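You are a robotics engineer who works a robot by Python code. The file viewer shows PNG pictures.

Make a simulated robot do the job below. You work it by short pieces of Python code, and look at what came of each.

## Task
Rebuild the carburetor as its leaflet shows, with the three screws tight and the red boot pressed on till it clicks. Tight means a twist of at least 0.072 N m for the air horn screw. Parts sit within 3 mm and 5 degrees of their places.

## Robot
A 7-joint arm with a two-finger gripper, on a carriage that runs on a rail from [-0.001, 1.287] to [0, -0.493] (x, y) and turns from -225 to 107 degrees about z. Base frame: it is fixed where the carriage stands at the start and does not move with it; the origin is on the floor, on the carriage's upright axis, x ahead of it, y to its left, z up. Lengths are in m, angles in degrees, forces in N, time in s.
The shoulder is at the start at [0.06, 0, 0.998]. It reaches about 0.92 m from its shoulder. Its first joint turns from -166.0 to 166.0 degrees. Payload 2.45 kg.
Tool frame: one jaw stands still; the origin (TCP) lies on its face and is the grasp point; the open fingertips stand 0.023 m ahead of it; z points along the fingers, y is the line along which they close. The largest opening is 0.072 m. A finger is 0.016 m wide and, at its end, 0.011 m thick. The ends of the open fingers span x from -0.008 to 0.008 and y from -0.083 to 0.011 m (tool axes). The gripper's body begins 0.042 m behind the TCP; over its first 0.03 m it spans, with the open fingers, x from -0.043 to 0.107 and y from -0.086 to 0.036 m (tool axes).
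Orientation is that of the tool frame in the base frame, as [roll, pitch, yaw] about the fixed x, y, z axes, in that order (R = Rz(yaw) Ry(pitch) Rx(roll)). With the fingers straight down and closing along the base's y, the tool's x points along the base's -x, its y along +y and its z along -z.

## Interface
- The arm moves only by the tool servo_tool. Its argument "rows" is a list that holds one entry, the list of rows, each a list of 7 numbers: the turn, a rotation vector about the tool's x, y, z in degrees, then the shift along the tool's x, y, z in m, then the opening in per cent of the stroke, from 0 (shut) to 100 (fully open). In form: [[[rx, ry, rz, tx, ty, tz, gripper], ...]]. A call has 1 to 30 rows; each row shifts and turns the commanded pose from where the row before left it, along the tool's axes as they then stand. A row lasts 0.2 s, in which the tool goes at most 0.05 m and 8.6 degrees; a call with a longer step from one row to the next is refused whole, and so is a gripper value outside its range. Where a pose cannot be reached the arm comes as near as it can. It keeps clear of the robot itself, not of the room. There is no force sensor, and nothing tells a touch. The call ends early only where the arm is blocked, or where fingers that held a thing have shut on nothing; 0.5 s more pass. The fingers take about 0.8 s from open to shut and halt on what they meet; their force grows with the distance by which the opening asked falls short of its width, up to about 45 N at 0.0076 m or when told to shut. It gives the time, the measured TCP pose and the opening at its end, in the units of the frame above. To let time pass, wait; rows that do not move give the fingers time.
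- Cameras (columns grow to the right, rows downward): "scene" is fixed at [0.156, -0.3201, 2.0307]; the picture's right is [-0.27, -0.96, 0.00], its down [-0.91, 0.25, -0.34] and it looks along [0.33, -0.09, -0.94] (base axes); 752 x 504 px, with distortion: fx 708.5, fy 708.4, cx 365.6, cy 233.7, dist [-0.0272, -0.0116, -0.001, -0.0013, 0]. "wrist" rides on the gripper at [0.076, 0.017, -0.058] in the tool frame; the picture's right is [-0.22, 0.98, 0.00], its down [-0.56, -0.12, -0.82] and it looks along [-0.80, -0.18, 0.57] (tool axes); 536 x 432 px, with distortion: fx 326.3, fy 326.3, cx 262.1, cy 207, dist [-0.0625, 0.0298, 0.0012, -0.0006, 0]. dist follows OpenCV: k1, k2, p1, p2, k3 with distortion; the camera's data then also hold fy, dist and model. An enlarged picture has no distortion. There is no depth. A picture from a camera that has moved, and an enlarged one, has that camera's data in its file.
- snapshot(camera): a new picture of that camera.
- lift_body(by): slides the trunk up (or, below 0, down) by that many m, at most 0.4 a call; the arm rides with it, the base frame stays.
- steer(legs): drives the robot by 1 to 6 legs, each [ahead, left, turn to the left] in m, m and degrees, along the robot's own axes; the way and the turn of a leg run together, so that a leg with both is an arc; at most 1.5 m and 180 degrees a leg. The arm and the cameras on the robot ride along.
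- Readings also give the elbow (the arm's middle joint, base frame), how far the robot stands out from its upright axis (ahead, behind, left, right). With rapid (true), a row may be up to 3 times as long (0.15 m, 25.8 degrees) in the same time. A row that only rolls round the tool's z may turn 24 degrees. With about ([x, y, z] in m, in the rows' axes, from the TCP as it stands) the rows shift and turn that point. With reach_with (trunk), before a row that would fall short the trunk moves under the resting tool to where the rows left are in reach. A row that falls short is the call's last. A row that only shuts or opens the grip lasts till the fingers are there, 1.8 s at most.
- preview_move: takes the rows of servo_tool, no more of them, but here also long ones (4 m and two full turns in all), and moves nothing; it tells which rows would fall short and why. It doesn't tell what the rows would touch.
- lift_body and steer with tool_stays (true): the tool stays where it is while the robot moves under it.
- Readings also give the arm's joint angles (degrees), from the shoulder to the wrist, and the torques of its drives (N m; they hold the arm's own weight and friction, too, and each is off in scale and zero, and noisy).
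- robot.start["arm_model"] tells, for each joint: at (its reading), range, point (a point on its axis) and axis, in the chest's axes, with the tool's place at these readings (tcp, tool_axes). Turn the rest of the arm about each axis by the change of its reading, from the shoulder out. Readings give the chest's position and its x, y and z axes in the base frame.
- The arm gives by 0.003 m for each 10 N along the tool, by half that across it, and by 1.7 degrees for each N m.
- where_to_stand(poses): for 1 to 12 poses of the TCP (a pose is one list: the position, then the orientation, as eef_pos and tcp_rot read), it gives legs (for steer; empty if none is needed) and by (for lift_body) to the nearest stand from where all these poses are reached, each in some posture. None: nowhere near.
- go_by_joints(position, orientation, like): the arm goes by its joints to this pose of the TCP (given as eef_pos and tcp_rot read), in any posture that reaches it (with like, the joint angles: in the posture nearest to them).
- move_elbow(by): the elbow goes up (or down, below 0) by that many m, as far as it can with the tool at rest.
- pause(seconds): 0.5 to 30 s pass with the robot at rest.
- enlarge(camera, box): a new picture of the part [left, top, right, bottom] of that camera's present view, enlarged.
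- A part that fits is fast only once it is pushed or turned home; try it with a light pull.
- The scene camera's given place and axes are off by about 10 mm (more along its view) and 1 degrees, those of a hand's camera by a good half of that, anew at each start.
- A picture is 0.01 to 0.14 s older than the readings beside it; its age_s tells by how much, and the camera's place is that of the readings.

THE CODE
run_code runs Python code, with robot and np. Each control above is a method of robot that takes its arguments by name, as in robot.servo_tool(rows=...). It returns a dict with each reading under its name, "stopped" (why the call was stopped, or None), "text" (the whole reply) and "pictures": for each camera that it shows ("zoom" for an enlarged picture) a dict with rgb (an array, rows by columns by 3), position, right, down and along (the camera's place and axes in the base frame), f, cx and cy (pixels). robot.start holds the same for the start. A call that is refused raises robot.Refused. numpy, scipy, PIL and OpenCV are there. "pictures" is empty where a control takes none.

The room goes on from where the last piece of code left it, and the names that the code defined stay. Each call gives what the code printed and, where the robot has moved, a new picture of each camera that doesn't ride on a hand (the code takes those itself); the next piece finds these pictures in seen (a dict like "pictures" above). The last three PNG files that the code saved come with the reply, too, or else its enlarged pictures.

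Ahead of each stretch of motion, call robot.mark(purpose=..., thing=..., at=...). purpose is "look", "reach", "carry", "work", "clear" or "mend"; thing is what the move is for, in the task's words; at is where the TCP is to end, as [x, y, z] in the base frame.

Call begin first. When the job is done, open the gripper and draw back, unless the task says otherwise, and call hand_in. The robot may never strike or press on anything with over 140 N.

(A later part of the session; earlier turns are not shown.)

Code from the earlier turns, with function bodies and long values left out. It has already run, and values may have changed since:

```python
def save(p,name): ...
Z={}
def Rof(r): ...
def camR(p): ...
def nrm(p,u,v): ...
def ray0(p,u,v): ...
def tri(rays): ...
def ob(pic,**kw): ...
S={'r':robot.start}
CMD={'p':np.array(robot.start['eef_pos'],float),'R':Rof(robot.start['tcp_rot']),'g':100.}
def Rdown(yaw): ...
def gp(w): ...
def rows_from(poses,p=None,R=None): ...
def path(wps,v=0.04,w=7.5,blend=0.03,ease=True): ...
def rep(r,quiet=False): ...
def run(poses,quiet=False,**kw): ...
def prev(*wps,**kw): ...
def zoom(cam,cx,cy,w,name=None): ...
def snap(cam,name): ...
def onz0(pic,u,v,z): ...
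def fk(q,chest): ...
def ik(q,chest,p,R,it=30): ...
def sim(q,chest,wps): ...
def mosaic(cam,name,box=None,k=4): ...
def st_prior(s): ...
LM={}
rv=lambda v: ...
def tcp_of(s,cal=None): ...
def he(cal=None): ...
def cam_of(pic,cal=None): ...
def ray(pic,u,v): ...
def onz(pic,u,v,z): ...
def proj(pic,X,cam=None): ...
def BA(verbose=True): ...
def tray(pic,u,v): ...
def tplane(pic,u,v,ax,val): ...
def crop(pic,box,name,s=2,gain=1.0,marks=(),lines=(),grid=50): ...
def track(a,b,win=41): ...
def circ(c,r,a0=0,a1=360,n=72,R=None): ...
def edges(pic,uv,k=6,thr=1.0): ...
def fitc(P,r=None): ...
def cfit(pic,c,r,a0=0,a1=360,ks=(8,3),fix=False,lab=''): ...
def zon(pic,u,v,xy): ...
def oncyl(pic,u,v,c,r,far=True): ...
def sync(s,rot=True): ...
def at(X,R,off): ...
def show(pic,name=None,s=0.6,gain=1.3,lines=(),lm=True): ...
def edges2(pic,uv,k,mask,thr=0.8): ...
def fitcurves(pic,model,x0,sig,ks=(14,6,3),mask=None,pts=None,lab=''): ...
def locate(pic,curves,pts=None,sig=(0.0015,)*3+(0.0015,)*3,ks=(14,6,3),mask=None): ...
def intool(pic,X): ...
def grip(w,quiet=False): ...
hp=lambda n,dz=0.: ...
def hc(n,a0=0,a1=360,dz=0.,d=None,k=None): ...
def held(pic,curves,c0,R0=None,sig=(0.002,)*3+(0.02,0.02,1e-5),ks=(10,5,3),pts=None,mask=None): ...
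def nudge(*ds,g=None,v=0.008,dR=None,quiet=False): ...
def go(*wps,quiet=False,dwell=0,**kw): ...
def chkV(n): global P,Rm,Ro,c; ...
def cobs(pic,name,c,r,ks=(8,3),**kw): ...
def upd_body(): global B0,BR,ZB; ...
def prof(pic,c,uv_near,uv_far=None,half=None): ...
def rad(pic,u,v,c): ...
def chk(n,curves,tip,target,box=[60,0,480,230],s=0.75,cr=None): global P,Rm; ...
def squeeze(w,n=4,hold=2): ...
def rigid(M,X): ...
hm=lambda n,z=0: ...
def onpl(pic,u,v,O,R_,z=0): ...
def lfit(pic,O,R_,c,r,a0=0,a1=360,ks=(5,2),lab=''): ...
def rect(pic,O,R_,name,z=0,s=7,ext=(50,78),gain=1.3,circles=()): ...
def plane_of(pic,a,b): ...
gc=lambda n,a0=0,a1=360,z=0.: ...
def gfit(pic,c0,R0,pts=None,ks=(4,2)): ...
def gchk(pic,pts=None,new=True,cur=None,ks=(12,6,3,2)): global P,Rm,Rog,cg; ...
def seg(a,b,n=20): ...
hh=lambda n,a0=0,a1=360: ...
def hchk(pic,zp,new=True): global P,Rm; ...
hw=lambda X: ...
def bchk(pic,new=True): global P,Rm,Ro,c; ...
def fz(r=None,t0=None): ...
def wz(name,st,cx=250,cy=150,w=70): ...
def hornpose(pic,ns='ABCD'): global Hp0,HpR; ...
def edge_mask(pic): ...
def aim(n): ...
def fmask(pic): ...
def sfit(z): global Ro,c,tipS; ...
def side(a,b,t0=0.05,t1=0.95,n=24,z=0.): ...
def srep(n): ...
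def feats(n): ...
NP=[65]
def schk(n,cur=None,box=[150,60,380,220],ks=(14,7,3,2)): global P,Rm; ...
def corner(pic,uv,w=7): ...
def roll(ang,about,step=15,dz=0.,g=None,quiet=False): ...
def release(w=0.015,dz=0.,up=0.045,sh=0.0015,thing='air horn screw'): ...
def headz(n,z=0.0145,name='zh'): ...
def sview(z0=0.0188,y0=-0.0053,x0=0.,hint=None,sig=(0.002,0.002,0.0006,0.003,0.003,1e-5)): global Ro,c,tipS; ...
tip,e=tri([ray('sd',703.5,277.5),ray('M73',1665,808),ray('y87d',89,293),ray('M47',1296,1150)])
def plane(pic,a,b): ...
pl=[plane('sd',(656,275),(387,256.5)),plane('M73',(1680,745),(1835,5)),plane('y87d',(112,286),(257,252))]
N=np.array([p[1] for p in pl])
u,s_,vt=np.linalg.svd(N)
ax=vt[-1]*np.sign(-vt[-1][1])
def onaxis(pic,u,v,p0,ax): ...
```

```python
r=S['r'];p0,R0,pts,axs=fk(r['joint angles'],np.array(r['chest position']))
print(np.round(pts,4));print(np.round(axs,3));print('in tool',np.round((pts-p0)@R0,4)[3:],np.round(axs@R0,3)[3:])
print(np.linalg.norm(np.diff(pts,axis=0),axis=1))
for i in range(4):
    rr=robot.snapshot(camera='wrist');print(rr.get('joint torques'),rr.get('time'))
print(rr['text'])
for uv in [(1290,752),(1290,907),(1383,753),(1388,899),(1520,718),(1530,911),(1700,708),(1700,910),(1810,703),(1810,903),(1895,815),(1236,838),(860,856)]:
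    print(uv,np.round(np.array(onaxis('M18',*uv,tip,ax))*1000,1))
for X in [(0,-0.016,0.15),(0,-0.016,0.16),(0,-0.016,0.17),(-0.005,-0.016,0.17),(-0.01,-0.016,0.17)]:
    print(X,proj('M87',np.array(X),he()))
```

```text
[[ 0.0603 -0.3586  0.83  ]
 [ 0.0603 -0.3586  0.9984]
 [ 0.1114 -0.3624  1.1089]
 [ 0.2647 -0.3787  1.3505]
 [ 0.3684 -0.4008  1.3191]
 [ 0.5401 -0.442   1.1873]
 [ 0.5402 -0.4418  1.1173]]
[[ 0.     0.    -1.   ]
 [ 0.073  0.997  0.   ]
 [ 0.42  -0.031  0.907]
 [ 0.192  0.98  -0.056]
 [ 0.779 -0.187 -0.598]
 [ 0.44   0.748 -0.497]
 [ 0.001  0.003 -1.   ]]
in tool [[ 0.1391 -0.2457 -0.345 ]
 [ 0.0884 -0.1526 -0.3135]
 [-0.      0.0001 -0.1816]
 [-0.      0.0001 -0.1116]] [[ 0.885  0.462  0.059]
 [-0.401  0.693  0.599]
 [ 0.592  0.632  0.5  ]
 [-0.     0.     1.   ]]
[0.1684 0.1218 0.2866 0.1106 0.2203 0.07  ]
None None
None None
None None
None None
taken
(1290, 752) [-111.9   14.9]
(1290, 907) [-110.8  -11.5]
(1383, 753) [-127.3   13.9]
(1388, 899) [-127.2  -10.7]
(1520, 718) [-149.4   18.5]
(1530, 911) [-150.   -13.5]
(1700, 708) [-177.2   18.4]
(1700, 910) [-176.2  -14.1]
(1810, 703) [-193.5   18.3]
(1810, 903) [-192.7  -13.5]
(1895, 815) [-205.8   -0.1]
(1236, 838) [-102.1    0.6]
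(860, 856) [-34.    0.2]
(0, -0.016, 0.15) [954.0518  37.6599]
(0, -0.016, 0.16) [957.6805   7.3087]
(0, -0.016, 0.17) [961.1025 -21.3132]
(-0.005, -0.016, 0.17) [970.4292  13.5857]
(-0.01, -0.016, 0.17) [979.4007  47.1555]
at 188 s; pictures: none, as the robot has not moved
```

```python
rr=robot.preview_move(rows=[[[0,0,0,0,0,0,CMD['g']]]]);print(rr.keys(),rr['text'])
hx=np.array([ax[0],ax[1],0]);hx/=np.linalg.norm(hx)
dax=hx*np.cos(np.radians(3.3))-np.array([0,0,np.sin(np.radians(3.3))]);dtip=tip.copy()
dyaw=np.degrees(np.arctan2(hx[1],hx[0]))%360;print(dyaw,dtip-dax*0.162,dtip-dax*0.207)
def Rtilt(yaw,th): return Rdown(yaw)@rv([0,np.radians(90-th),0])
print(Rtilt(dyaw,35))
carb=np.vstack([hw(side(a,b)[0]) for a,b in ['AB','BJ','JF','FC','CD','DP','PA']]+[hw(circ(hm('V',33.2),0.023)),hw(circ(hm('F',14),0.0115)),hw(circ(hm('C',7),0.0046)),hw(circ(hm('P',22),0.009))])
def dseg(X,a,b):
    t=np.clip((X-a)@(b-a)/((b-a)@(b-a)),0,1);return np.linalg.norm(X-a-t[:,None]*(b-a),axis=1).min()
G=dtip-dax*0.162
for cy,cz in [(-0.3586,0.9984),(-0.485,0.9984),(-0.485,1.10)]:
  for th in (30,35,40):
    Rg=Rtilt(dyaw,th);pg=at(G,Rg,[-0.001,-0.018,0.008]);ch=[0,cy,cz]
    print('---',cy,cz,th)
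    import io,contextlib
    with contextlib.redirect_stdout(io.StringIO()):
        q=sim(S['r']['joint angles'],S['r']['chest position'],[([0.54,-0.443,1.06],Rdown(106)),([0.60,-0.68,1.06],Rdown(220),ch),(pg+[0,0,0.08],Rg,ch),(pg,Rg,ch)])
    _,_,pts,axs=fk(q,np.array(ch))
    print(np.round(q),'wrist',np.round(pts[5],3),'fore',np.round(pts[4],3),'d forearm %.3f hand %.3f'%(dseg(carb,pts[4],pts[5]),dseg(carb,pts[5],pg)))
```

```text
dict_keys(['stopped', 'text', 'every row is in reach', 'pictures']) every row is in reach
252.28574799239396 [ 0.6245 -0.7874  0.8765] [ 0.6381 -0.7446  0.8791]
[[-0.1745 -0.9526 -0.2492]
 [-0.5464  0.3043 -0.7803]
 [ 0.8192  0.     -0.5736]]
--- -0.3586 0.9984 30
[ 19.  63. -10.  66. -81.  73. -79.] wrist [ 0.657 -0.626  0.972] fore [ 0.51  -0.537  1.11 ] d forearm 0.059 hand 0.106
--- -0.3586 0.9984 35
[ 21.  62.  -8.  66. -78.  71. -82.] wrist [ 0.654 -0.635  0.986] fore [ 0.503 -0.547  1.121] d forearm 0.070 hand 0.110
--- -0.3586 0.9984 40
[ 23.  61.  -5.  66. -74.  70. -85.] wrist [ 0.651 -0.644  0.999] fore [ 0.496 -0.558  1.13 ] d forearm 0.082 hand 0.116
--- -0.485 0.9984 30
[  9.  58.  -7.  79. -83.  80. -71.] wrist [ 0.657 -0.626  0.972] fore [ 0.514 -0.575  1.132] d forearm 0.073 hand 0.106
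--- -0.485 0.9984 35
[ 11.  56.  -5.  79. -80.  77. -72.] wrist [ 0.654 -0.634  0.986] fore [ 0.508 -0.586  1.143] d forearm 0.084 hand 0.110
--- -0.485 0.9984 40
[ 13.  55.  -3.  80. -76.  75. -74.] wrist [ 0.651 -0.644  0.999] fore [ 0.502 -0.597  1.154] d forearm 0.096 hand 0.116
--- -0.485 1.1 30
[  7.  69. -12.  75. -78.  73. -63.] wrist [ 0.657 -0.626  0.972] fore [ 0.537 -0.568  1.148] d forearm 0.080 hand 0.106
--- -0.485 1.1 35
[  9.  67. -10.  76. -76.  69. -64.] wrist [ 0.654 -0.634  0.986] fore [ 0.532 -0.579  1.161] d forearm 0.091 hand 0.110
--- -0.485 1.1 40
[ 11.  66.  -8.  77. -73.  66. -65.] wrist [ 0.651 -0.644  0.999] fore [ 0.527 -0.592  1.173] d forearm 0.102 hand 0.116
at 188 s; pictures: scene
```

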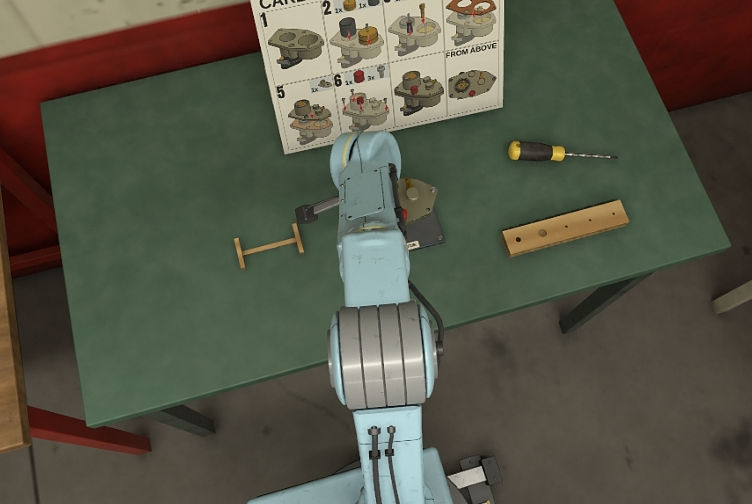

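```python
sx=np.cross(dax,[0,0,1]);sx/=np.linalg.norm(sx);up=np.cross(sx,dax);DR=np.array([sx,up,-dax]).T
pts47=[(370,228),(380,280),(400,335),(430,375),(475,397),(530,404),(600,398),(650,378),(690,330),(706,280),(697,215),(675,160),(635,122),(570,103),(500,106),(440,127),(395,170)]
for u,v in pts47:
    X=onpl('M47',1260+u/3,860+v/3,dtip-dax*0.194,DR,0)*1000;print(np.round(X[:2],1),end=' ')
print()
o,_=cam_of('M18');print((o-G)@DR);o,_=cam_of('sd');print((o-G)@DR);o,_=cam_of('M47');print((o-G)@DR);o,_=cam_of('M53');print((o-G)@DR)
for pic,L in [('M18',[(1520,718),(1530,911),(1700,708),(1700,910),(1810,703),(1810,903)]),('sd',[(235,192),(228,300),(160,187),(155,297),(114,182),(105,294)]),('M53',[(325,969),(350,1172),(100,960),(100,1148)])]:
    print(pic,[np.round(np.array(onaxis(pic,*uv,dtip,dax))*1000,1).tolist() for uv in L])
```

```text
[16.7 -1.2] [16.3  4.9] [14.9 11.2] [12.3 15.6] [ 7.8 17.9] [ 2.1 18.4] [-5.4 17.3] [-11.1  14.7] [-16.3   8.8] [-18.9   2.8] [-19.2  -4.9] [-17.8 -11.5] [-14.1 -16. ] [ -7.2 -17.9] [  0.6 -17. ] [  7.6 -14. ] [13.1 -8.4] 
[ 0.184   0.1328 -0.0472]
[0.5937 1.1412 0.3644]
[0.142  0.1944 0.3844]
[0.1981 0.087  0.1369]
M18 [[-149.8, 16.9], [-150.0, -15.2], [-177.8, 16.6], [-176.4, -16.2], [-194.3, 16.2], [-192.9, -15.8]]
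sd [[-149.9, -17.3], [-149.0, 15.9], [-173.4, -17.4], [-171.9, 16.3], [-187.9, -18.0], [-187.6, 16.3]]
M53 [[-188.0, 15.8], [-197.9, -15.3], [-153.0, 14.1], [-159.7, -14.7]]
at 188 s; pictures: none, as the robot has not moved
```

```python
def qsim(q,ch,wps):
    with contextlib.redirect_stdout(io.StringIO()): return sim(q,ch,wps)
oS=cam_of('sd')[0]
def info(q,ch,n,lab=''):
    p0,R0,pts,axs=fk(q,np.array(ch));los=seg(hp(n,0.015),hp(n,0.015)+(oS-hp(n,0.015))*0.6,200)
    print(lab,np.round(q).astype(int),'bend %.0f'%np.degrees(np.arccos(axs[4]@axs[6])),'elbow',np.round(pts[3],2),'los: fore %.3f elbow %.3f hand %.3f'%(dseg(los,pts[4]-axs[4]*0.05,pts[5]),dseg(los,pts[3],pts[3]+1e-6),dseg(los,pts[5],p0)))
Gt=np.array([-0.002,-0.016,0.011])
for cz in (0.9984,1.10):
    ch=[0,-0.48,cz];Rg=Rtilt(dyaw,35);pg=at(G,Rg,Gt);print('trunk',cz)
    q=qsim(S['r']['joint angles'],ch,[([0.60,-0.70,1.06],Rdown(220)),(pg+[0,0,0.08],Rg),(pg,Rg)]);info(q,ch,'C','pick')
    q=qsim(q,ch,[(pg+[0,0,0.1],Rg),([0.6,-0.7,1.15],Rtilt(270,90))])
    for y0 in (285,):
        Rv=Rtilt(y0,121.7);q1=qsim(q,ch,[(at(hp('C',0.015+0.165),Rv,Gt),Rv)]);info(q1,ch,'C','tilted %d'%y0)
        for n in 'CAB':
            for yw in (y0,y0-90,y0-180,y0-270,y0-360,y0-180,y0):
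                Rv=Rdown(yw);Rprev=fk(q1,np.array(ch))[1]
                if yw in(y0-180,y0) and 'last' in dir() and last==yw-180: q1=qsim(q1,ch,[(at(hp(n,0.015+0.162),Rdown(yw-90),Gt),Rdown(yw-90))])
                q1=qsim(q1,ch,[(at(hp(n,0.015+0.162),Rv,Gt),Rv)]);info(q1,ch,n,'%s %d'%(n,yw));last=yw
```

```text
trunk 0.9984
pick [ 12  57  -4  78 -81  78 -73] bend 66 elbow [ 0.41 -0.56  1.19] los: fore 0.055 elbow 0.079 hand 0.118
tilted 285 [  39   30   31   74  -24  114 -153] bend 93 elbow [ 0.25 -0.61  1.33] los: fore 0.159 elbow 0.210 hand 0.068
C 285 [  29   20   26   83  -37   94 -136] bend 79 elbow [ 0.22 -0.55  1.37] los: fore 0.085 elbow 0.197 hand 0.064
C 195 [ 16  20  11  82 -32  94 -48] bend 79 elbow [ 0.23 -0.52  1.37] los: fore 0.060 elbow 0.178 hand 0.061
C 105 [  5  23  -6  76 -27  97  35] bend 80 elbow [ 0.25 -0.5   1.36] los: fore 0.050 elbow 0.154 hand 0.081
C 15 [ -5  24 -25  78 -20  97 116] bend 81 elbow [ 0.26 -0.48  1.36] los: fore 0.046 elbow 0.149 hand 0.084
C -75 [-35  41 -85  83   5 112 172] bend 92 elbow [ 0.3  -0.36  1.3 ] los: fore 0.028 elbow 0.176 hand 0.064
C 105 [-10  25 -29  76 -18  98  27] bend 81 elbow [ 0.26 -0.46  1.35] los: fore 0.025 elbow 0.143 hand 0.081
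C 285 [  14   19    5   83  -30   93 -142] bend 78 elbow [ 0.22 -0.52  1.37] los: fore 0.071 elbow 0.182 hand 0.064
A 285 [   3   15    9   90  -29   91 -126] bend 76 elbow [ 0.2  -0.48  1.38] los: fore 0.062 elbow 0.201 hand 0.051
A 195 [ -9  16  -3  87 -26  92 -37] bend 77 elbow [ 0.21 -0.46  1.38] los: fore 0.041 elbow 0.186 hand 0.054
A 105 [-19  20 -19  83 -22  94  46] bend 78 elbow [ 0.23 -0.44  1.37] los: fore 0.036 elbow 0.165 hand 0.074
A 15 [-30  21 -38  85 -15  94 128] bend 79 elbow [ 0.22 -0.41  1.37] los: fore 0.035 elbow 0.167 hand 0.073
A -75 [ -55   49 -100   90    7  121  172] bend 98 elbow [ 0.26 -0.26  1.27] los: fore 0.039 elbow 0.213 hand 0.051
A 105 [-34  23 -42  83 -13  96  38] bend 80 elbow [ 0.23 -0.4   1.36] los: fore 0.014 elbow 0.160 hand 0.074
A 285 [ -11   15   -9   90  -24   91 -130] bend 76 elbow [ 0.2  -0.46  1.38] los: fore 0.053 elbow 0.194 hand 0.051
B 285 [ -10   22   -9   79  -25   95 -133] bend 80 elbow [ 0.24 -0.45  1.36] los: fore 0.051 elbow 0.182 hand 0.057
B 195 [-24  25 -27  76 -18  98 -48] bend 81 elbow [ 0.25 -0.42  1.35] los: fore 0.019 elbow 0.168 hand 0.061
B 105 [-33  33 -50  71  -8 105  28] bend 87 elbow [ 0.28 -0.37  1.33] los: fore 0.005 elbow 0.154 hand 0.081
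B 15 [-41  43 -79  74   4 116  97] bend 94 elbow [ 0.3  -0.32  1.29] los: fore 0.026 elbow 0.169 hand 0.078
B -75 [ -45   60 -107   79    6  142  156] bend 110 elbow [ 0.33 -0.26  1.21] los: fore 0.049 elbow 0.206 hand 0.057
B 105 [-32  33 -49  71  -9 104  29] bend 86 elbow [ 0.28 -0.38  1.33] los: fore 0.004 elbow 0.154 hand 0.081
B 285 [  -9   22   -8   79  -26   95 -133] bend 80 elbow [ 0.24 -0.46  1.36] los: fore 0.051 elbow 0.183 hand 0.057
trunk 1.1
pick [ 10  67  -8  75 -77  71 -65] bend 60 elbow [ 0.44 -0.55  1.22] los: fore 0.056 elbow 0.048 hand 0.118
tilted 285 [  44   35   38   87  -20   93 -145] bend 78 elbow [ 0.26 -0.64  1.41] los: fore 0.184 elbow 0.220 hand 0.068
C 285 [  32   25   30   96  -34   74 -124] bend 63 elbow [ 0.24 -0.57  1.45] los: fore 0.104 elbow 0.177 hand 0.064
C 195 [ 17  23  12  95 -26  73 -39] bend 62 elbow [ 0.25 -0.53  1.46] los: fore 0.074 elbow 0.142 hand 0.061
C 105 [  3  26  -8  90 -17  76  42] bend 64 elbow [ 0.27 -0.5   1.45] los: fore 0.056 elbow 0.110 hand 0.081
C 15 [ -9  28 -29  91  -7  77 120] bend 65 elbow [ 0.28 -0.46  1.44] los: fore 0.036 elbow 0.096 hand 0.084
C -75 [-37  48 -83  96  19  97 172] bend 81 elbow [ 0.33 -0.33  1.37] los: fore 0.050 elbow 0.160 hand 0.064
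C 105 [-11  28 -29  90  -7  77  32] bend 66 elbow [ 0.28 -0.46  1.44] los: fore 0.022 elbow 0.093 hand 0.081
C 285 [  18   23   11   96  -25   73 -132] bend 62 elbow [ 0.24 -0.53  1.46] los: fore 0.087 elbow 0.150 hand 0.064
A 285 [   7   19   14  102  -24   70 -115] bend 59 elbow [ 0.23 -0.49  1.47] los: fore 0.075 elbow 0.164 hand 0.051
A 195 [ -9  20  -3 100 -18  71 -29] bend 60 elbow [ 0.23 -0.46  1.47] los: fore 0.049 elbow 0.140 hand 0.054
A 105 [-21  24 -22  96 -11  73  51] bend 62 elbow [ 0.25 -0.42  1.46] los: fore 0.033 elbow 0.115 hand 0.074
A 15 [-35  26 -45  98  -1  75 128] bend 64 elbow [ 0.24 -0.38  1.45] los: fore 0.016 elbow 0.114 hand 0.073
A -75 [-55  57 -97 102  22 108 172] bend 89 elbow [ 0.28 -0.22  1.33] los: fore 0.056 elbow 0.210 hand 0.051
A 105 [-35  27 -43  96  -1  76  41] bend 65 elbow [ 0.25 -0.38  1.45] los: fore 0.003 elbow 0.111 hand 0.074
A 285 [  -7   18   -3  102  -18   70 -121] bend 59 elbow [ 0.22 -0.46  1.47] los: fore 0.062 elbow 0.149 hand 0.051
B 285 [  -6   25   -3   92  -19   74 -123] bend 63 elbow [ 0.26 -0.46  1.45] los: fore 0.061 elbow 0.141 hand 0.057
B 195 [-22  28 -23  90 -10  77 -41] bend 65 elbow [ 0.27 -0.41  1.44] los: fore 0.022 elbow 0.120 hand 0.061
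B 105 [-34  36 -47  85   3  84  34] bend 71 elbow [ 0.29 -0.36  1.41] los: fore 0.015 elbow 0.111 hand 0.081
B 15 [-43  47 -74  88  16  96 102] bend 80 elbow [ 0.31 -0.3   1.37] los: fore 0.043 elbow 0.145 hand 0.078
B -75 [ -48   64 -100   92   23  121  166] bend 98 elbow [ 0.33 -0.23  1.28] los: fore 0.062 elbow 0.208 hand 0.057
B 105 [-33  36 -46  85   2  84  34] bend 71 elbow [ 0.29 -0.36  1.41] los: fore 0.014 elbow 0.111 hand 0.081
B 285 [  -5   25   -2   92  -20   74 -123] bend 63 elbow [ 0.26 -0.46  1.45] los: fore 0.062 elbow 0.142 hand 0.057
at 188 s; pictures: none, as the robot has not moved
```

```python
robot.mark(purpose='clear',thing='air horn screw',at=(CMD['p']+[0,0,0.055]).tolist())
p=CMD['p']+[0,0,-0.0010];R_=CMD['R'];s=R_@[0.0005,0.0013,0];g=gp(0.015)
run([(p,R_,g),(p,R_,g),(p,R_,g),(p+s*0.5+[0,0,0.0005],R_,g),(p+s+[0,0,0.002],R_,g),(p+s+[0,0,0.008],R_,g),(p+s+[0,0,0.025],R_,g),(p+s+[0,0,0.046],R_,g),(p+s+[0,0,0.057],R_,g)])
NP[0]+=1;pic='M%d'%NP[0];mosaic('wrist',pic);show(pic,s=0.6,lm=False);print(NP)
for n in 'ABC':
    uv=proj(pic,hp(n,0.013));u=(uv[0]-Z[pic]['cx'])/4+262.1;v=(uv[1]-Z[pic]['cy'])/4+207;print(n,u,v)
    if n!='C': wz('y%d%s'%(NP[0],n),pic,u,v,40)
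```

```text
t 189.8 pos [0.5427, -0.4439, 1.0613] rot [179.8, -0.1, 106.2] open 0.0152 | err mm [ 1.7 -0.  -0.5] deg [ 0.15 -0.16  0.2 ] stopped None
   q [3.8, 21.7, -8.1, 96.2, -16.8, 73.3, 40.1] tau [0.55, -18.94, -0.17, -7.1, 0.23, -0.1, 0.11] chest [0.0, -0.3588, 0.9985]
[94]
A 240.166298947283 59.13358948448197
B 347.64052353278544 65.10801107271291
C 270.8834621189516 216.63559771632913
at 190 s; pictures: scene, M94s.png, y94A.png, y94B.png
```

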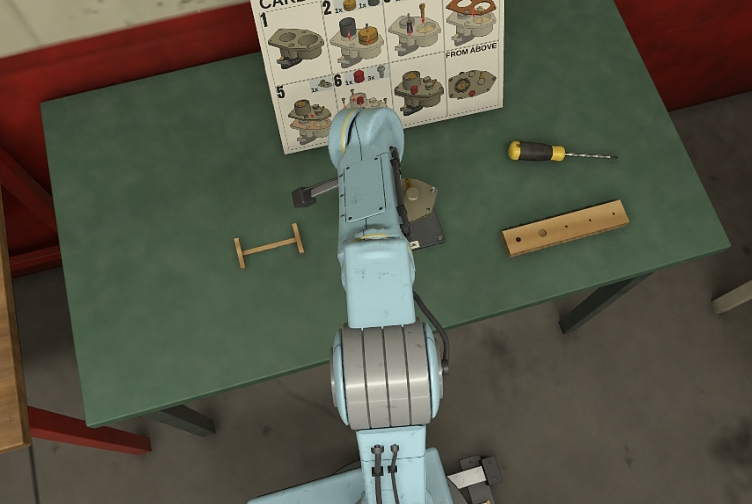

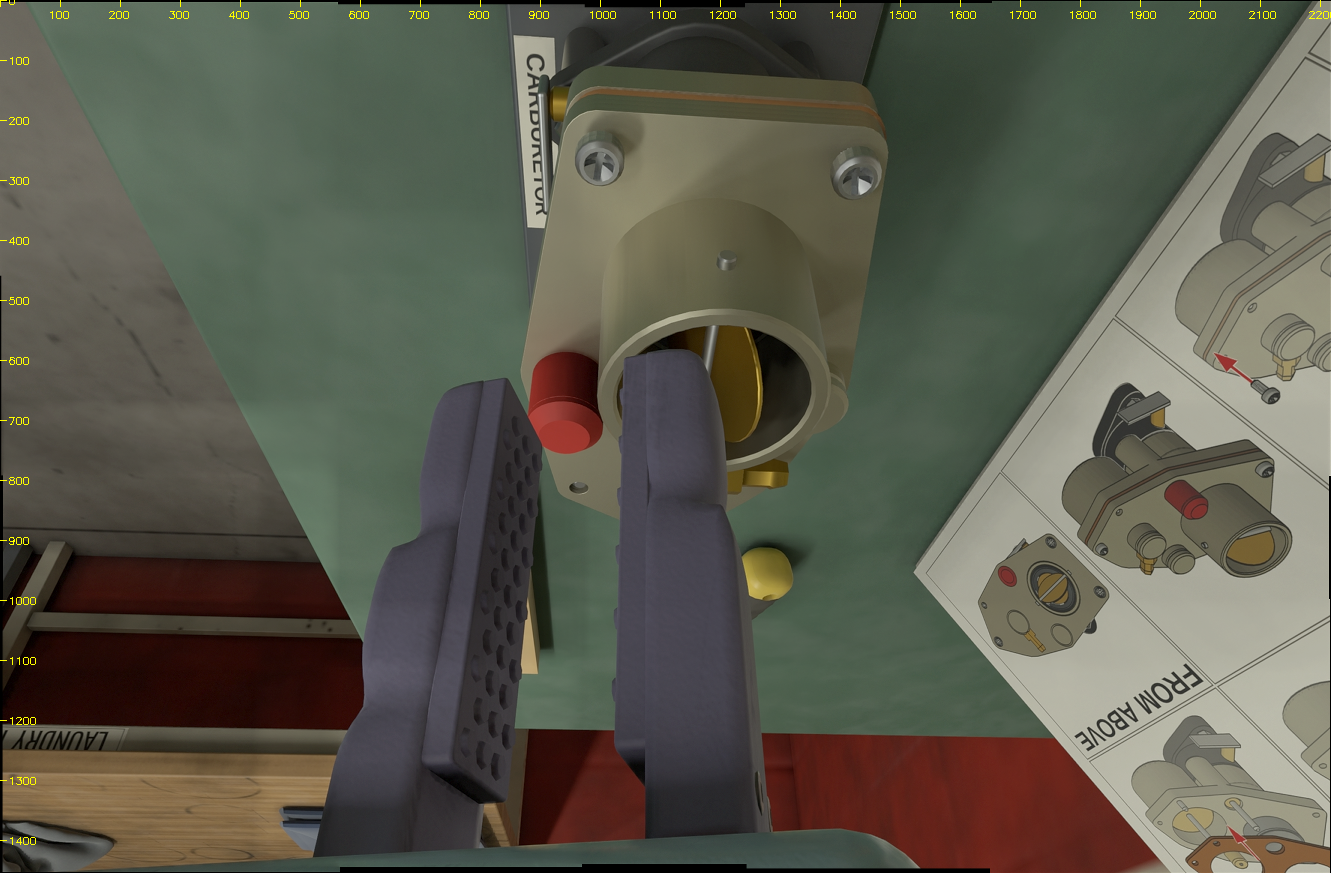

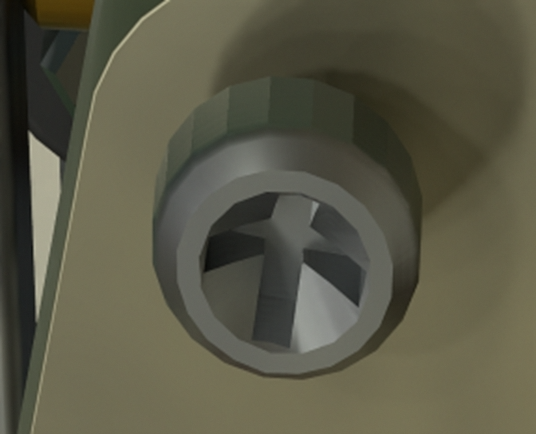

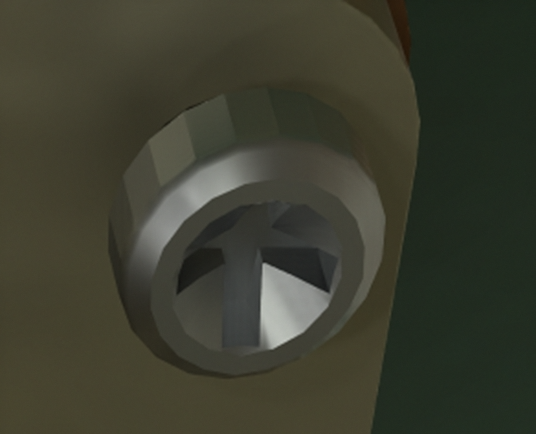

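```python
cur=[hw(side('A','B')[0]),hw(side('P','A',0.15,0.95)[0]),hw(side('B','J',0.05,0.7)[0]),hw(hh('D')),hw(side('C','D',0.5,0.95)[0])]
P,Rm=locate('M94',cur,ks=(14,7,3,2),sig=(0.001,0.001,0.0008)+(0.001,)*3)
cur=[hw(side('A','B')[0]),hw(side('B','J',0.05,0.95)[0]),hw(hh('D')),hw(hh('A')),hw(side('F','C',0.1,0.9)[0])]
P,Rm=locate('M83',cur,ks=(14,7,3,2),sig=(0.001,0.001,0.0008)+(0.001,)*3)
def headfit(z,n,uv,slots=()):
    h=zon(z,*uv,hp(n));c_=onz(z,*uv,h)
    c_,r_=cfit(z,c_,0.00288,ks=(12,5,3),lab=n);u=proj(z,c_);h=zon(z,*u,hp(n));c_=onz(z,*u,h)
    print('   top over flange %.2f'%((h-hp(n)[2])*1000),'side %.2f'%rad(z,*u,hp(n)),'slots',[round(float(np.degrees(np.arctan2(*(onz(z,*s_,h)-c_)[1::-1]))%90),1) for s_ in slots]);return u
headfit('y94A','A',(285,272),[(272,346),(364,286),(205,252)])
u1=headfit('y94B','B',(259,278),[(240,348),(335,275),(180,275)])
u2=headfit('y83B','B',(252,246),[(237,316),(335,263),(168,229)])
headfit('y83C','C',(272,230),[(248,267),(331,226)])
X,e=tri([ray('y94B',*u1),ray('y83B',*u2)]);print((X-hp('B'))*1000,e)
```

```text
locate fit [(24, 0.01), (23, 0.26), (24, 0.23), (24, 0.03), (20, 0.03)] sd [0.09 0.06 0.12 0.76 0.95 0.71]
  TCP [ 542.97 -443.24 1062.68] [179.74  -0.16 106.15] vs reading [0.25 0.77 0.9 ] [ 0.03 -0.02 -0.03] vs cmd [1.96 0.63 0.88]
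locate fit [(24, 0.25), (23, 0.55), (24, 0.49), (24, 0.23), (23, 0.72)] sd [0.1  0.08 0.13 0.83 0.88 0.8 ]
  TCP [ 587.7  -443.32 1055.67] [-179.96   -0.     30.  ] vs reading [0.79 0.79 0.39] [-0.02  0.03 -0.08] vs cmd [1.45 2.27 0.59]
A y94A [ 536.81 -441.04  984.71] D 5.80 n 69 res 0.015
   top over flange 14.03 side 0.65 slots [81.3, 83.6, 77.2]
B y94B [ 584.85 -440.59  985.74] D 5.76 n 66 res 0.019
   top over flange 14.93 side 0.79 slots [3.2, 5.7, 0.8]
B y83B [ 584.07 -440.85  984.11] D 5.80 n 71 res 0.017
   top over flange 13.44 side 0.17 slots [4.2, 5.5, 3.2]
C y83C [ 560.21 -565.12  984.47] D 5.77 n 71 res 0.019
   top over flange 13.72 side 0.21 slots [17.8, 23.8]
[ 0.7697  0.3163 14.732 ] [np.float64(4.9103757534741046e-05), np.float64(4.910375753489699e-05)]
at 190 s; pictures: none, as the robot has not moved
```

```python
Rg=Rtilt(dyaw,35);Gt=np.array([-0.002,-0.0165,0.011]);G=dtip-dax*0.163;pg=at(G,Rg,Gt)
robot.mark(purpose='reach',thing='screwdriver',at=pg.tolist())
r0=S['r'];r=robot.steer(legs=[[0,-0.12,0]]);print(r['text'])
d=np.array(r['chest position'])-np.array(r0['chest position']);print(d,np.array(r['eef_pos'])-r0['eef_pos'])
CMD['p']=CMD['p']+d;rep(r)
NP[0]+=1;pic='M%d'%NP[0];mosaic('wrist',pic);show(pic,s=0.6,lm=True);print(NP)
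```

```text
time: 191.4
eef_pos: [0.5423, -0.5648, 1.0635]
tcp_rot: [179.8, -0.1, 106.0]
opening: 0.0152
joint angles: [3.8, 21.7, -8.1, 96.2, -16.8, 73.3, 40.1]
joint torques: [0.78, -18.57, -0.74, -7.93, 0.24, -0.1, 0.06]
elbow: [0.2473, -0.4963, 1.3606]
trunk travel left (down, up): [-0.481, 0.109]
robot x, y, heading: [0.0021, -0.4772, -0.5]
stands out: [0.605, 0.228, 1.976, 0.226]
chest position: [0.0001, -0.477, 0.9979]
chest axes: [[1.0, -0.0072, 0.0001], [0.0072, 1.0, -0.0001], [-0.0001, 0.0001, 1.0]]
[ 0.0001 -0.1182 -0.0006] [-0.0004 -0.1209  0.0022]
t 191.4 pos [0.5423, -0.5648, 1.0635] rot [179.8, -0.1, 106.0] open 0.0152 | err mm [ 1.2 -2.7  2.3] deg [ 0.15 -0.16 -0.  ] stopped None
   q [3.8, 21.7, -8.1, 96.2, -16.8, 73.3, 40.1] tau [0.78, -18.57, -0.74, -7.93, 0.24, -0.1, 0.06] chest [0.0001, -0.477, 0.9979]
[95]
at 191 s; pictures: scene, M95s.png
```

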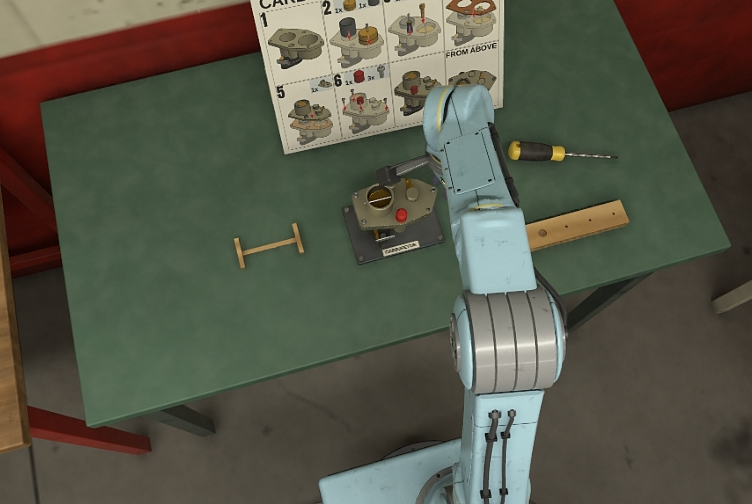

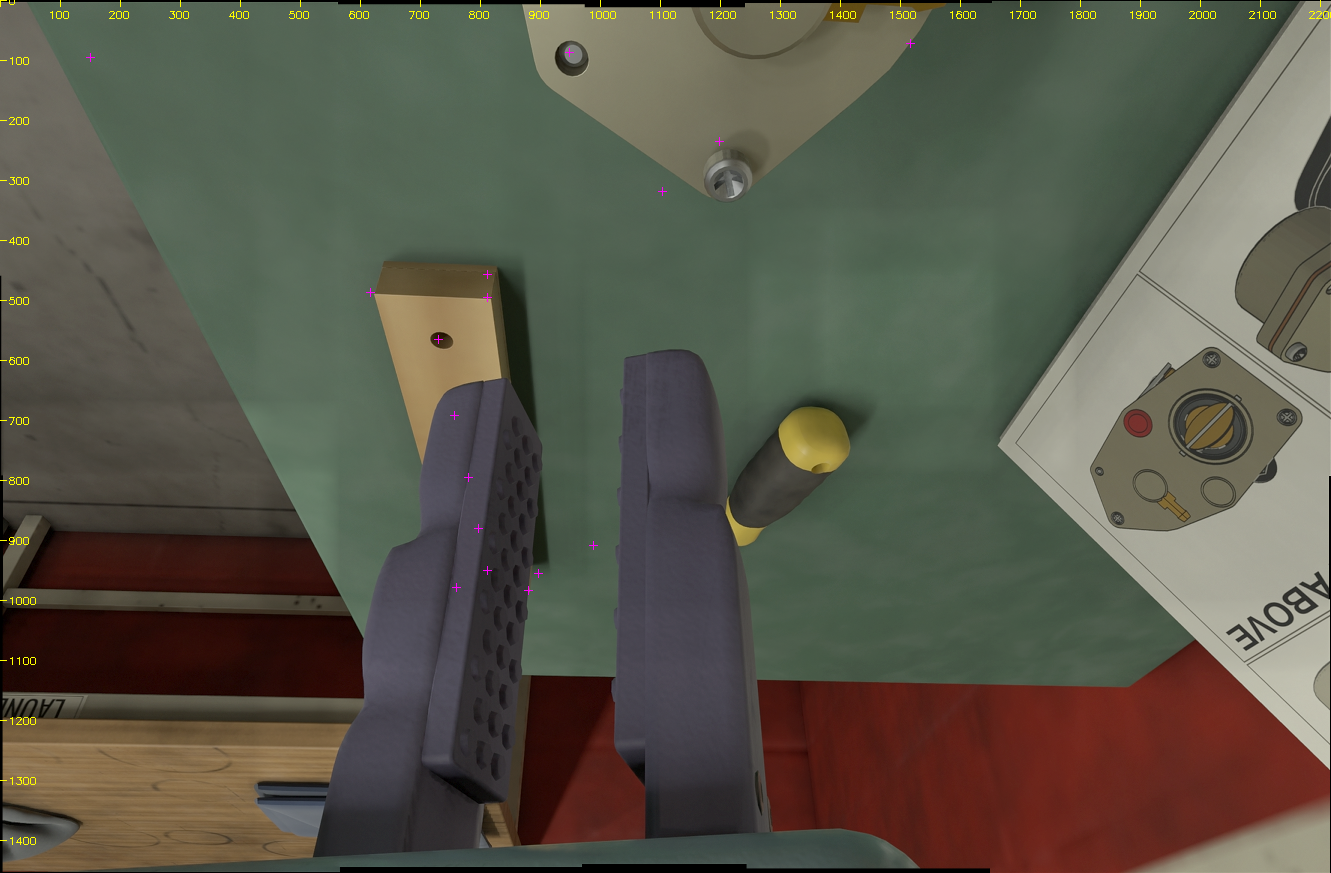

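```python
def wpx(pic,X):
    uv=proj(pic,X);x=(uv[0]-Z[pic]['cx'])/Z[pic]['f'];y=(uv[1]-Z[pic]['cy'])/Z[pic]['f'];r2=x*x+y*y;k=1-0.0625*r2+0.0298*r2*r2
    return 262.1+326.3*x*k,207+326.3*y*k
cur=[hw(side('C','D',0.2,0.95)[0]),hw(side('F','C',0.05,0.8)[0]),hw(hh('D')),hw(side('D','P',0.0,0.15)[0]),circ(LM['blk1'],0.00445,n=24),seg(LM['blkFL'],LM['blkNL'],24)[2:-2],seg(LM['blkNL'],LM['blkNR'],60)[1:22]]
P,Rm=locate('M95',cur,ks=(14,7,3,2),sig=(0.002,0.002,0.002)+(0.002,)*3)
wz('y95C','M95',*wpx('M95',hp('C',0.013)),40);wz('y95d','M95',*wpx('M95',dtip-dax*0.175),60)
sync('M95',rot=False);CMD['p']-=np.array([0.001,0.0007,0.0005]);CMD['R']=rv([0,0,np.radians(-0.23)])@CMD['R']
pre=pg+Rg@[0,0.004,0]+[0,0,0.045]-Rg@[0,0,0.015]
wps=[([0.575,-0.69,1.055],Rtilt(185,78),gp(0.03)),(pre+[0,0,0.045],Rtilt(dyaw-4,38),gp(0.046)),(pre,Rg,gp(0.046))]
ps=path(wps,w=8.3);q=np.array(S['r']['joint angles']);ch=np.array(S['r']['chest position'])
for i,(p_,R_,g_) in enumerate(ps):
    q,e=ik(q,ch,p_,R_);p0,_,pts,axs=fk(q,ch)
    if i%3==0 or i==len(ps)-1: print(i,np.round(q),'fore %.3f hand %.3f'%(dseg(carb,pts[4],pts[5]),dseg(carb,pts[5],p0)),np.round(pts[5],3))
prev(*wps,w=8.3)
```

```text
locate fit [(24, 0.24), (24, 0.75), (24, 0.62), (24, 0.02), (24, 0.5), (20, 0.49), (20, 0.26)] sd [0.14 0.12 0.24 0.93 1.27 0.87]
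  TCP [ 542.58 -564.12 1063.48] [179.9    0.01 106.01] vs reading [-0.53  1.08  0.45] [-0.03  0.04 -0.05] vs cmd [ 1.48 -2.04  2.28]
sync M95 true-cmd mm [ 1.48 -2.04  2.28] deg [ 0.02 -0.1   0.01]
0 [  5.  22.  -8.  95. -17.  75.  35.] fore 0.245 hand 0.078 [ 0.545 -0.572  1.244]
3 [ 13.  26.  -3.  89. -22.  82.   7.] fore 0.258 hand 0.085 [ 0.567 -0.613  1.241]
6 [ 19.  31.   1.  81. -28.  90. -21.] fore 0.266 hand 0.105 [ 0.589 -0.65   1.238]
9 [ 23.  36.   5.  74. -36.  97. -47.] fore 0.273 hand 0.131 [ 0.609 -0.679  1.231]
12 [ 20.  41.   3.  68. -52. 104. -66.] fore 0.253 hand 0.150 [ 0.644 -0.672  1.204]
15 [ 16.  46.   1.  68. -65. 102. -79.] fore 0.214 hand 0.164 [ 0.665 -0.65   1.16 ]
18 [ 14.  49.  -1.  72. -75.  92. -85.] fore 0.164 hand 0.156 [ 0.668 -0.634  1.1  ]
21 [ 12.  51.  -2.  79. -82.  83. -78.] fore 0.113 hand 0.119 [ 0.657 -0.619  1.042]
22 rows: every row is in reach
at 191 s; pictures: scene, y95C.png, y95d.png
```

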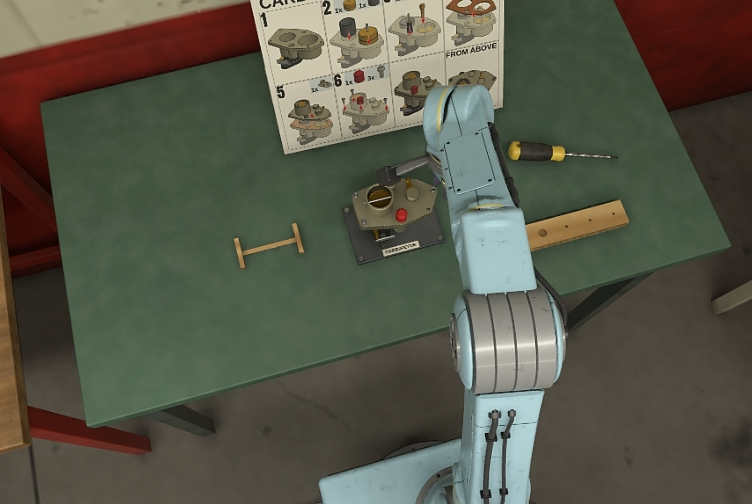

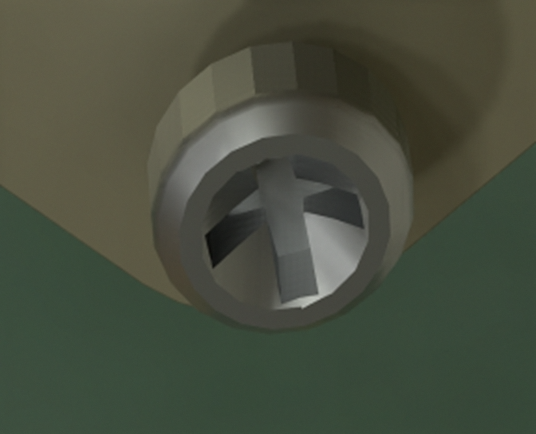

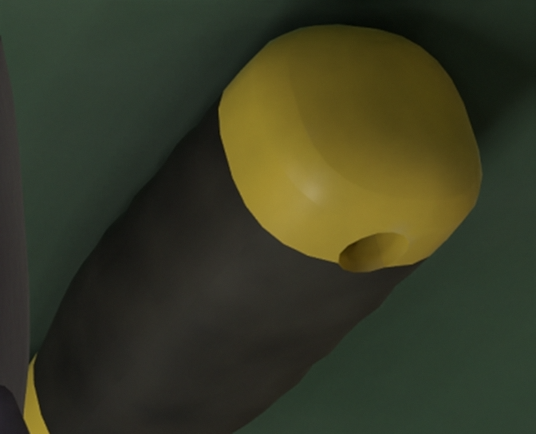

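```python
uC=headfit('y95C','C',(286,232),[(299,299),(362,210),(209,250)])
for u,v in [(219,105),(224,150),(240,200),(262,230),(300,252),(340,264),(412,265),(450,238),(475,203),(482,175),(474,125),(455,82),(420,46),(380,30),(330,24),(290,30),(255,55),(230,85)]:
    X=onpl('y95d',u,v,dtip-dax*0.193,DR,0)*1000;print(np.round(X[:2],1),end=' ')
X,e=tri([ray('y95d',374,252),ray('sd',109.5,207.5),ray('M18',1805,888)]);print('\nhole',(X-dtip)@DR*1000,e)
go(*wps,w=8.3)
NP[0]+=1;pic='M%d'%NP[0];mosaic('wrist',pic);print(NP,S['r']['elbow'])
def sil(pic,T,a,prof,cam=None,n=12):
    o=(cam or cam_of(pic))[0];out=[]
    w=(o-T)-((o-T)@a)*a;d=np.linalg.norm(w);w/=d;s=np.cross(a,w)
    for sg in(1,-1):
        L=[]
        for t in np.linspace(prof[0][0],prof[-1][0],n):
            r=np.interp(t,[p[0] for p in prof],[p[1] for p in prof]);k=r/d
            L.append(T-a*t+r*(w*k+sg*s*np.sqrt(1-k*k)))
        out.append(np.array(L))
    return out
HPROF=[(0.111,0.0138),(0.127,0.013),(0.150,0.016),(0.175,0.0162),(0.194,0.0162)]
show(pic,s=0.6,lm=True,lines=[proj(pic,c_) for c_ in sil(pic,dtip,dax,HPROF,n=30)+sil(pic,dtip,dax,[(0.015,0.0025),(0.1,0.0025)])])
```

```text
C y95C [ 560.64 -564.88  984.57] D 5.80 n 64 res 0.017
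   top over flange 13.87 side 0.59 slots [19.3, 21.7, 16.9]
[17.2 -1.2] [17.1  6. ] [15.4 13.3] [12.7 17.1] [ 7.5 19. ] [ 1.8 19.3] [-8.9 16.6] [-15.2  10.7] [-19.9   3.8] [-21.7  -1.2] [-21.6  -9.5] [-19.5 -16.1] [-14.7 -20.8] [ -8.6 -21.6] [ -0.9 -20.2] [  5.4 -17.2] [ 11.2 -11.2] [15.3 -5. ] 
hole [ -4.4382  13.7022 191.0694] [np.float64(0.0007730053042935785), np.float64(0.00017185177090520208), np.float64(0.000614258236424359)]
t 196.2 pos [0.6136, -0.7601, 0.9389] rot [-180.0, -54.7, -107.5] open 0.0456 | err mm [2.2 0.9 0.8] deg [ 0.29 -0.09  0.21] stopped None
   q [11.3, 51.4, -2.5, 78.5, -81.5, 83.0, -78.6] tau [1.12, -27.64, -0.96, -6.52, -0.35, -0.12, 0.13] chest [-0.0005, -0.4783, 0.9976]
[96] [0.393, -0.55, 1.2221]
at 196 s; pictures: scene, M96s.png
```

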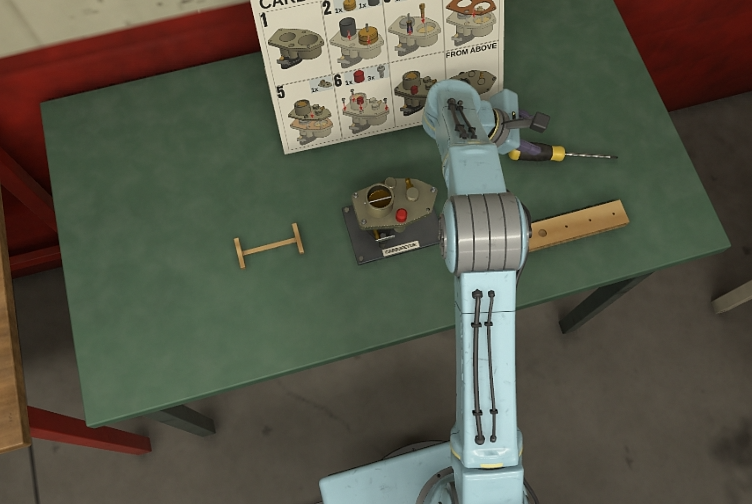

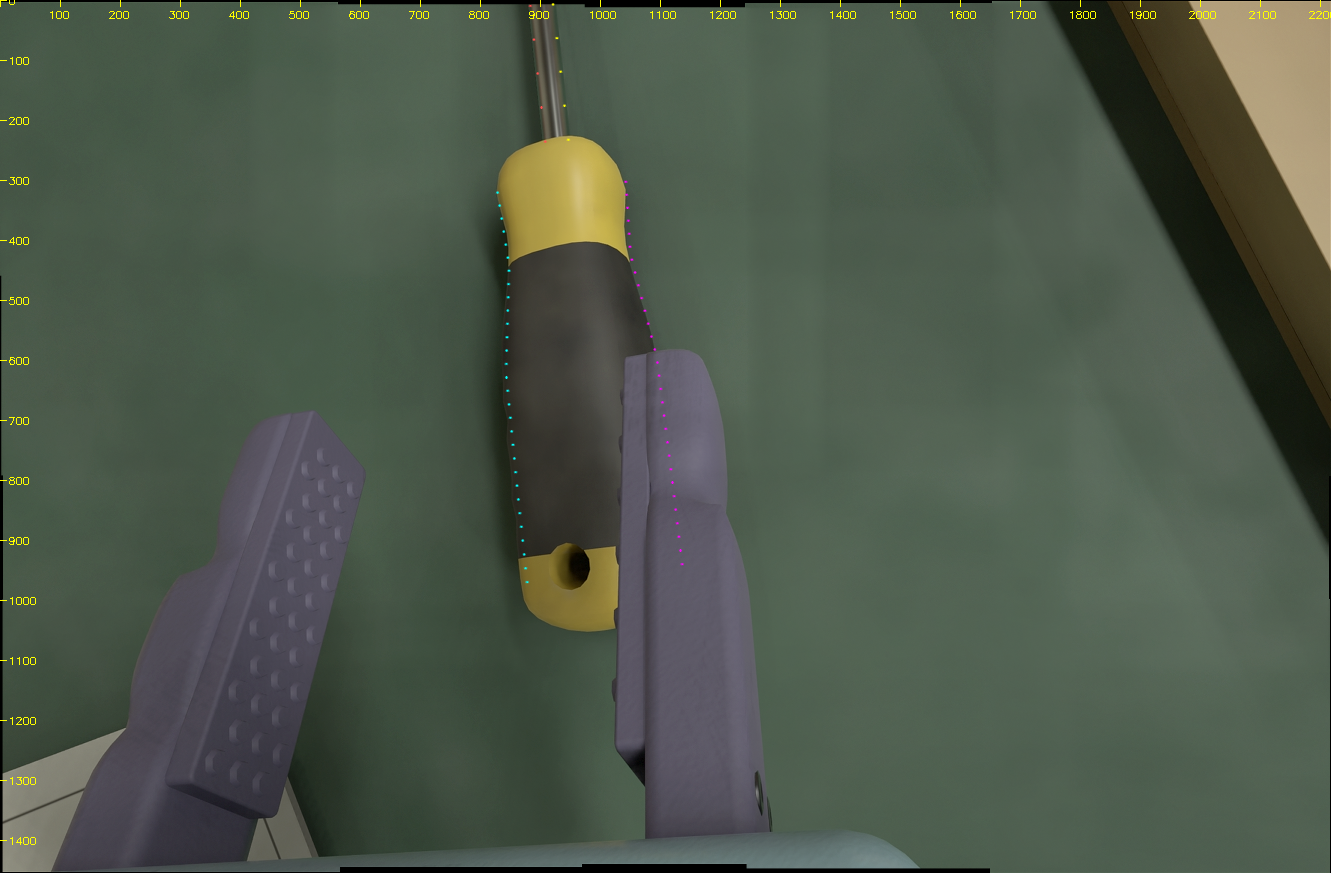

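```python
tgt=pg+Rg@[0,0.0035,0]+[0,0,0.0005]
q,e=ik(S['r']['joint angles'],np.array(S['r']['chest position']),tgt,Rg);p0,_,pts,axs=fk(q,np.array(S['r']['chest position']));print('fore',dseg(carb,pts[4],pts[5]))
go((tgt,Rg,gp(0.043)),v=0.015)
NP[0]+=1;pic='M%d'%NP[0];mosaic('wrist',pic);print(NP,S['r']['elbow'])
print('G in tool',intool(pic,G)*1000)
show(pic,s=0.6,lm=True,lines=[proj(pic,c_) for c_ in sil(pic,dtip,dax,HPROF,n=30)])
mosaic('scene','MS3',[400,70,640,240]);show('MS3',s=1.2,lm=False)
```

```text
fore 0.08416627967281935
t 198.3 pos [0.6107, -0.7692, 0.8852] rot [179.9, -54.7, -107.5] open 0.0428 | err mm [2.6 3.7 0.2] deg [ 0.3  -0.04  0.13] stopped None
   q [12.2, 56.2, -2.7, 79.0, -81.9, 78.7, -72.6] tau [0.77, -27.77, -1.39, -6.33, -0.41, 0.17, 0.24] chest [-0.0003, -0.4782, 0.9976]
[97] [0.4103, -0.5577, 1.192]
G in tool [ -0.3384 -18.3128  14.031 ]
at 198 s; pictures: scene, M97s.png, MS3s.png
```

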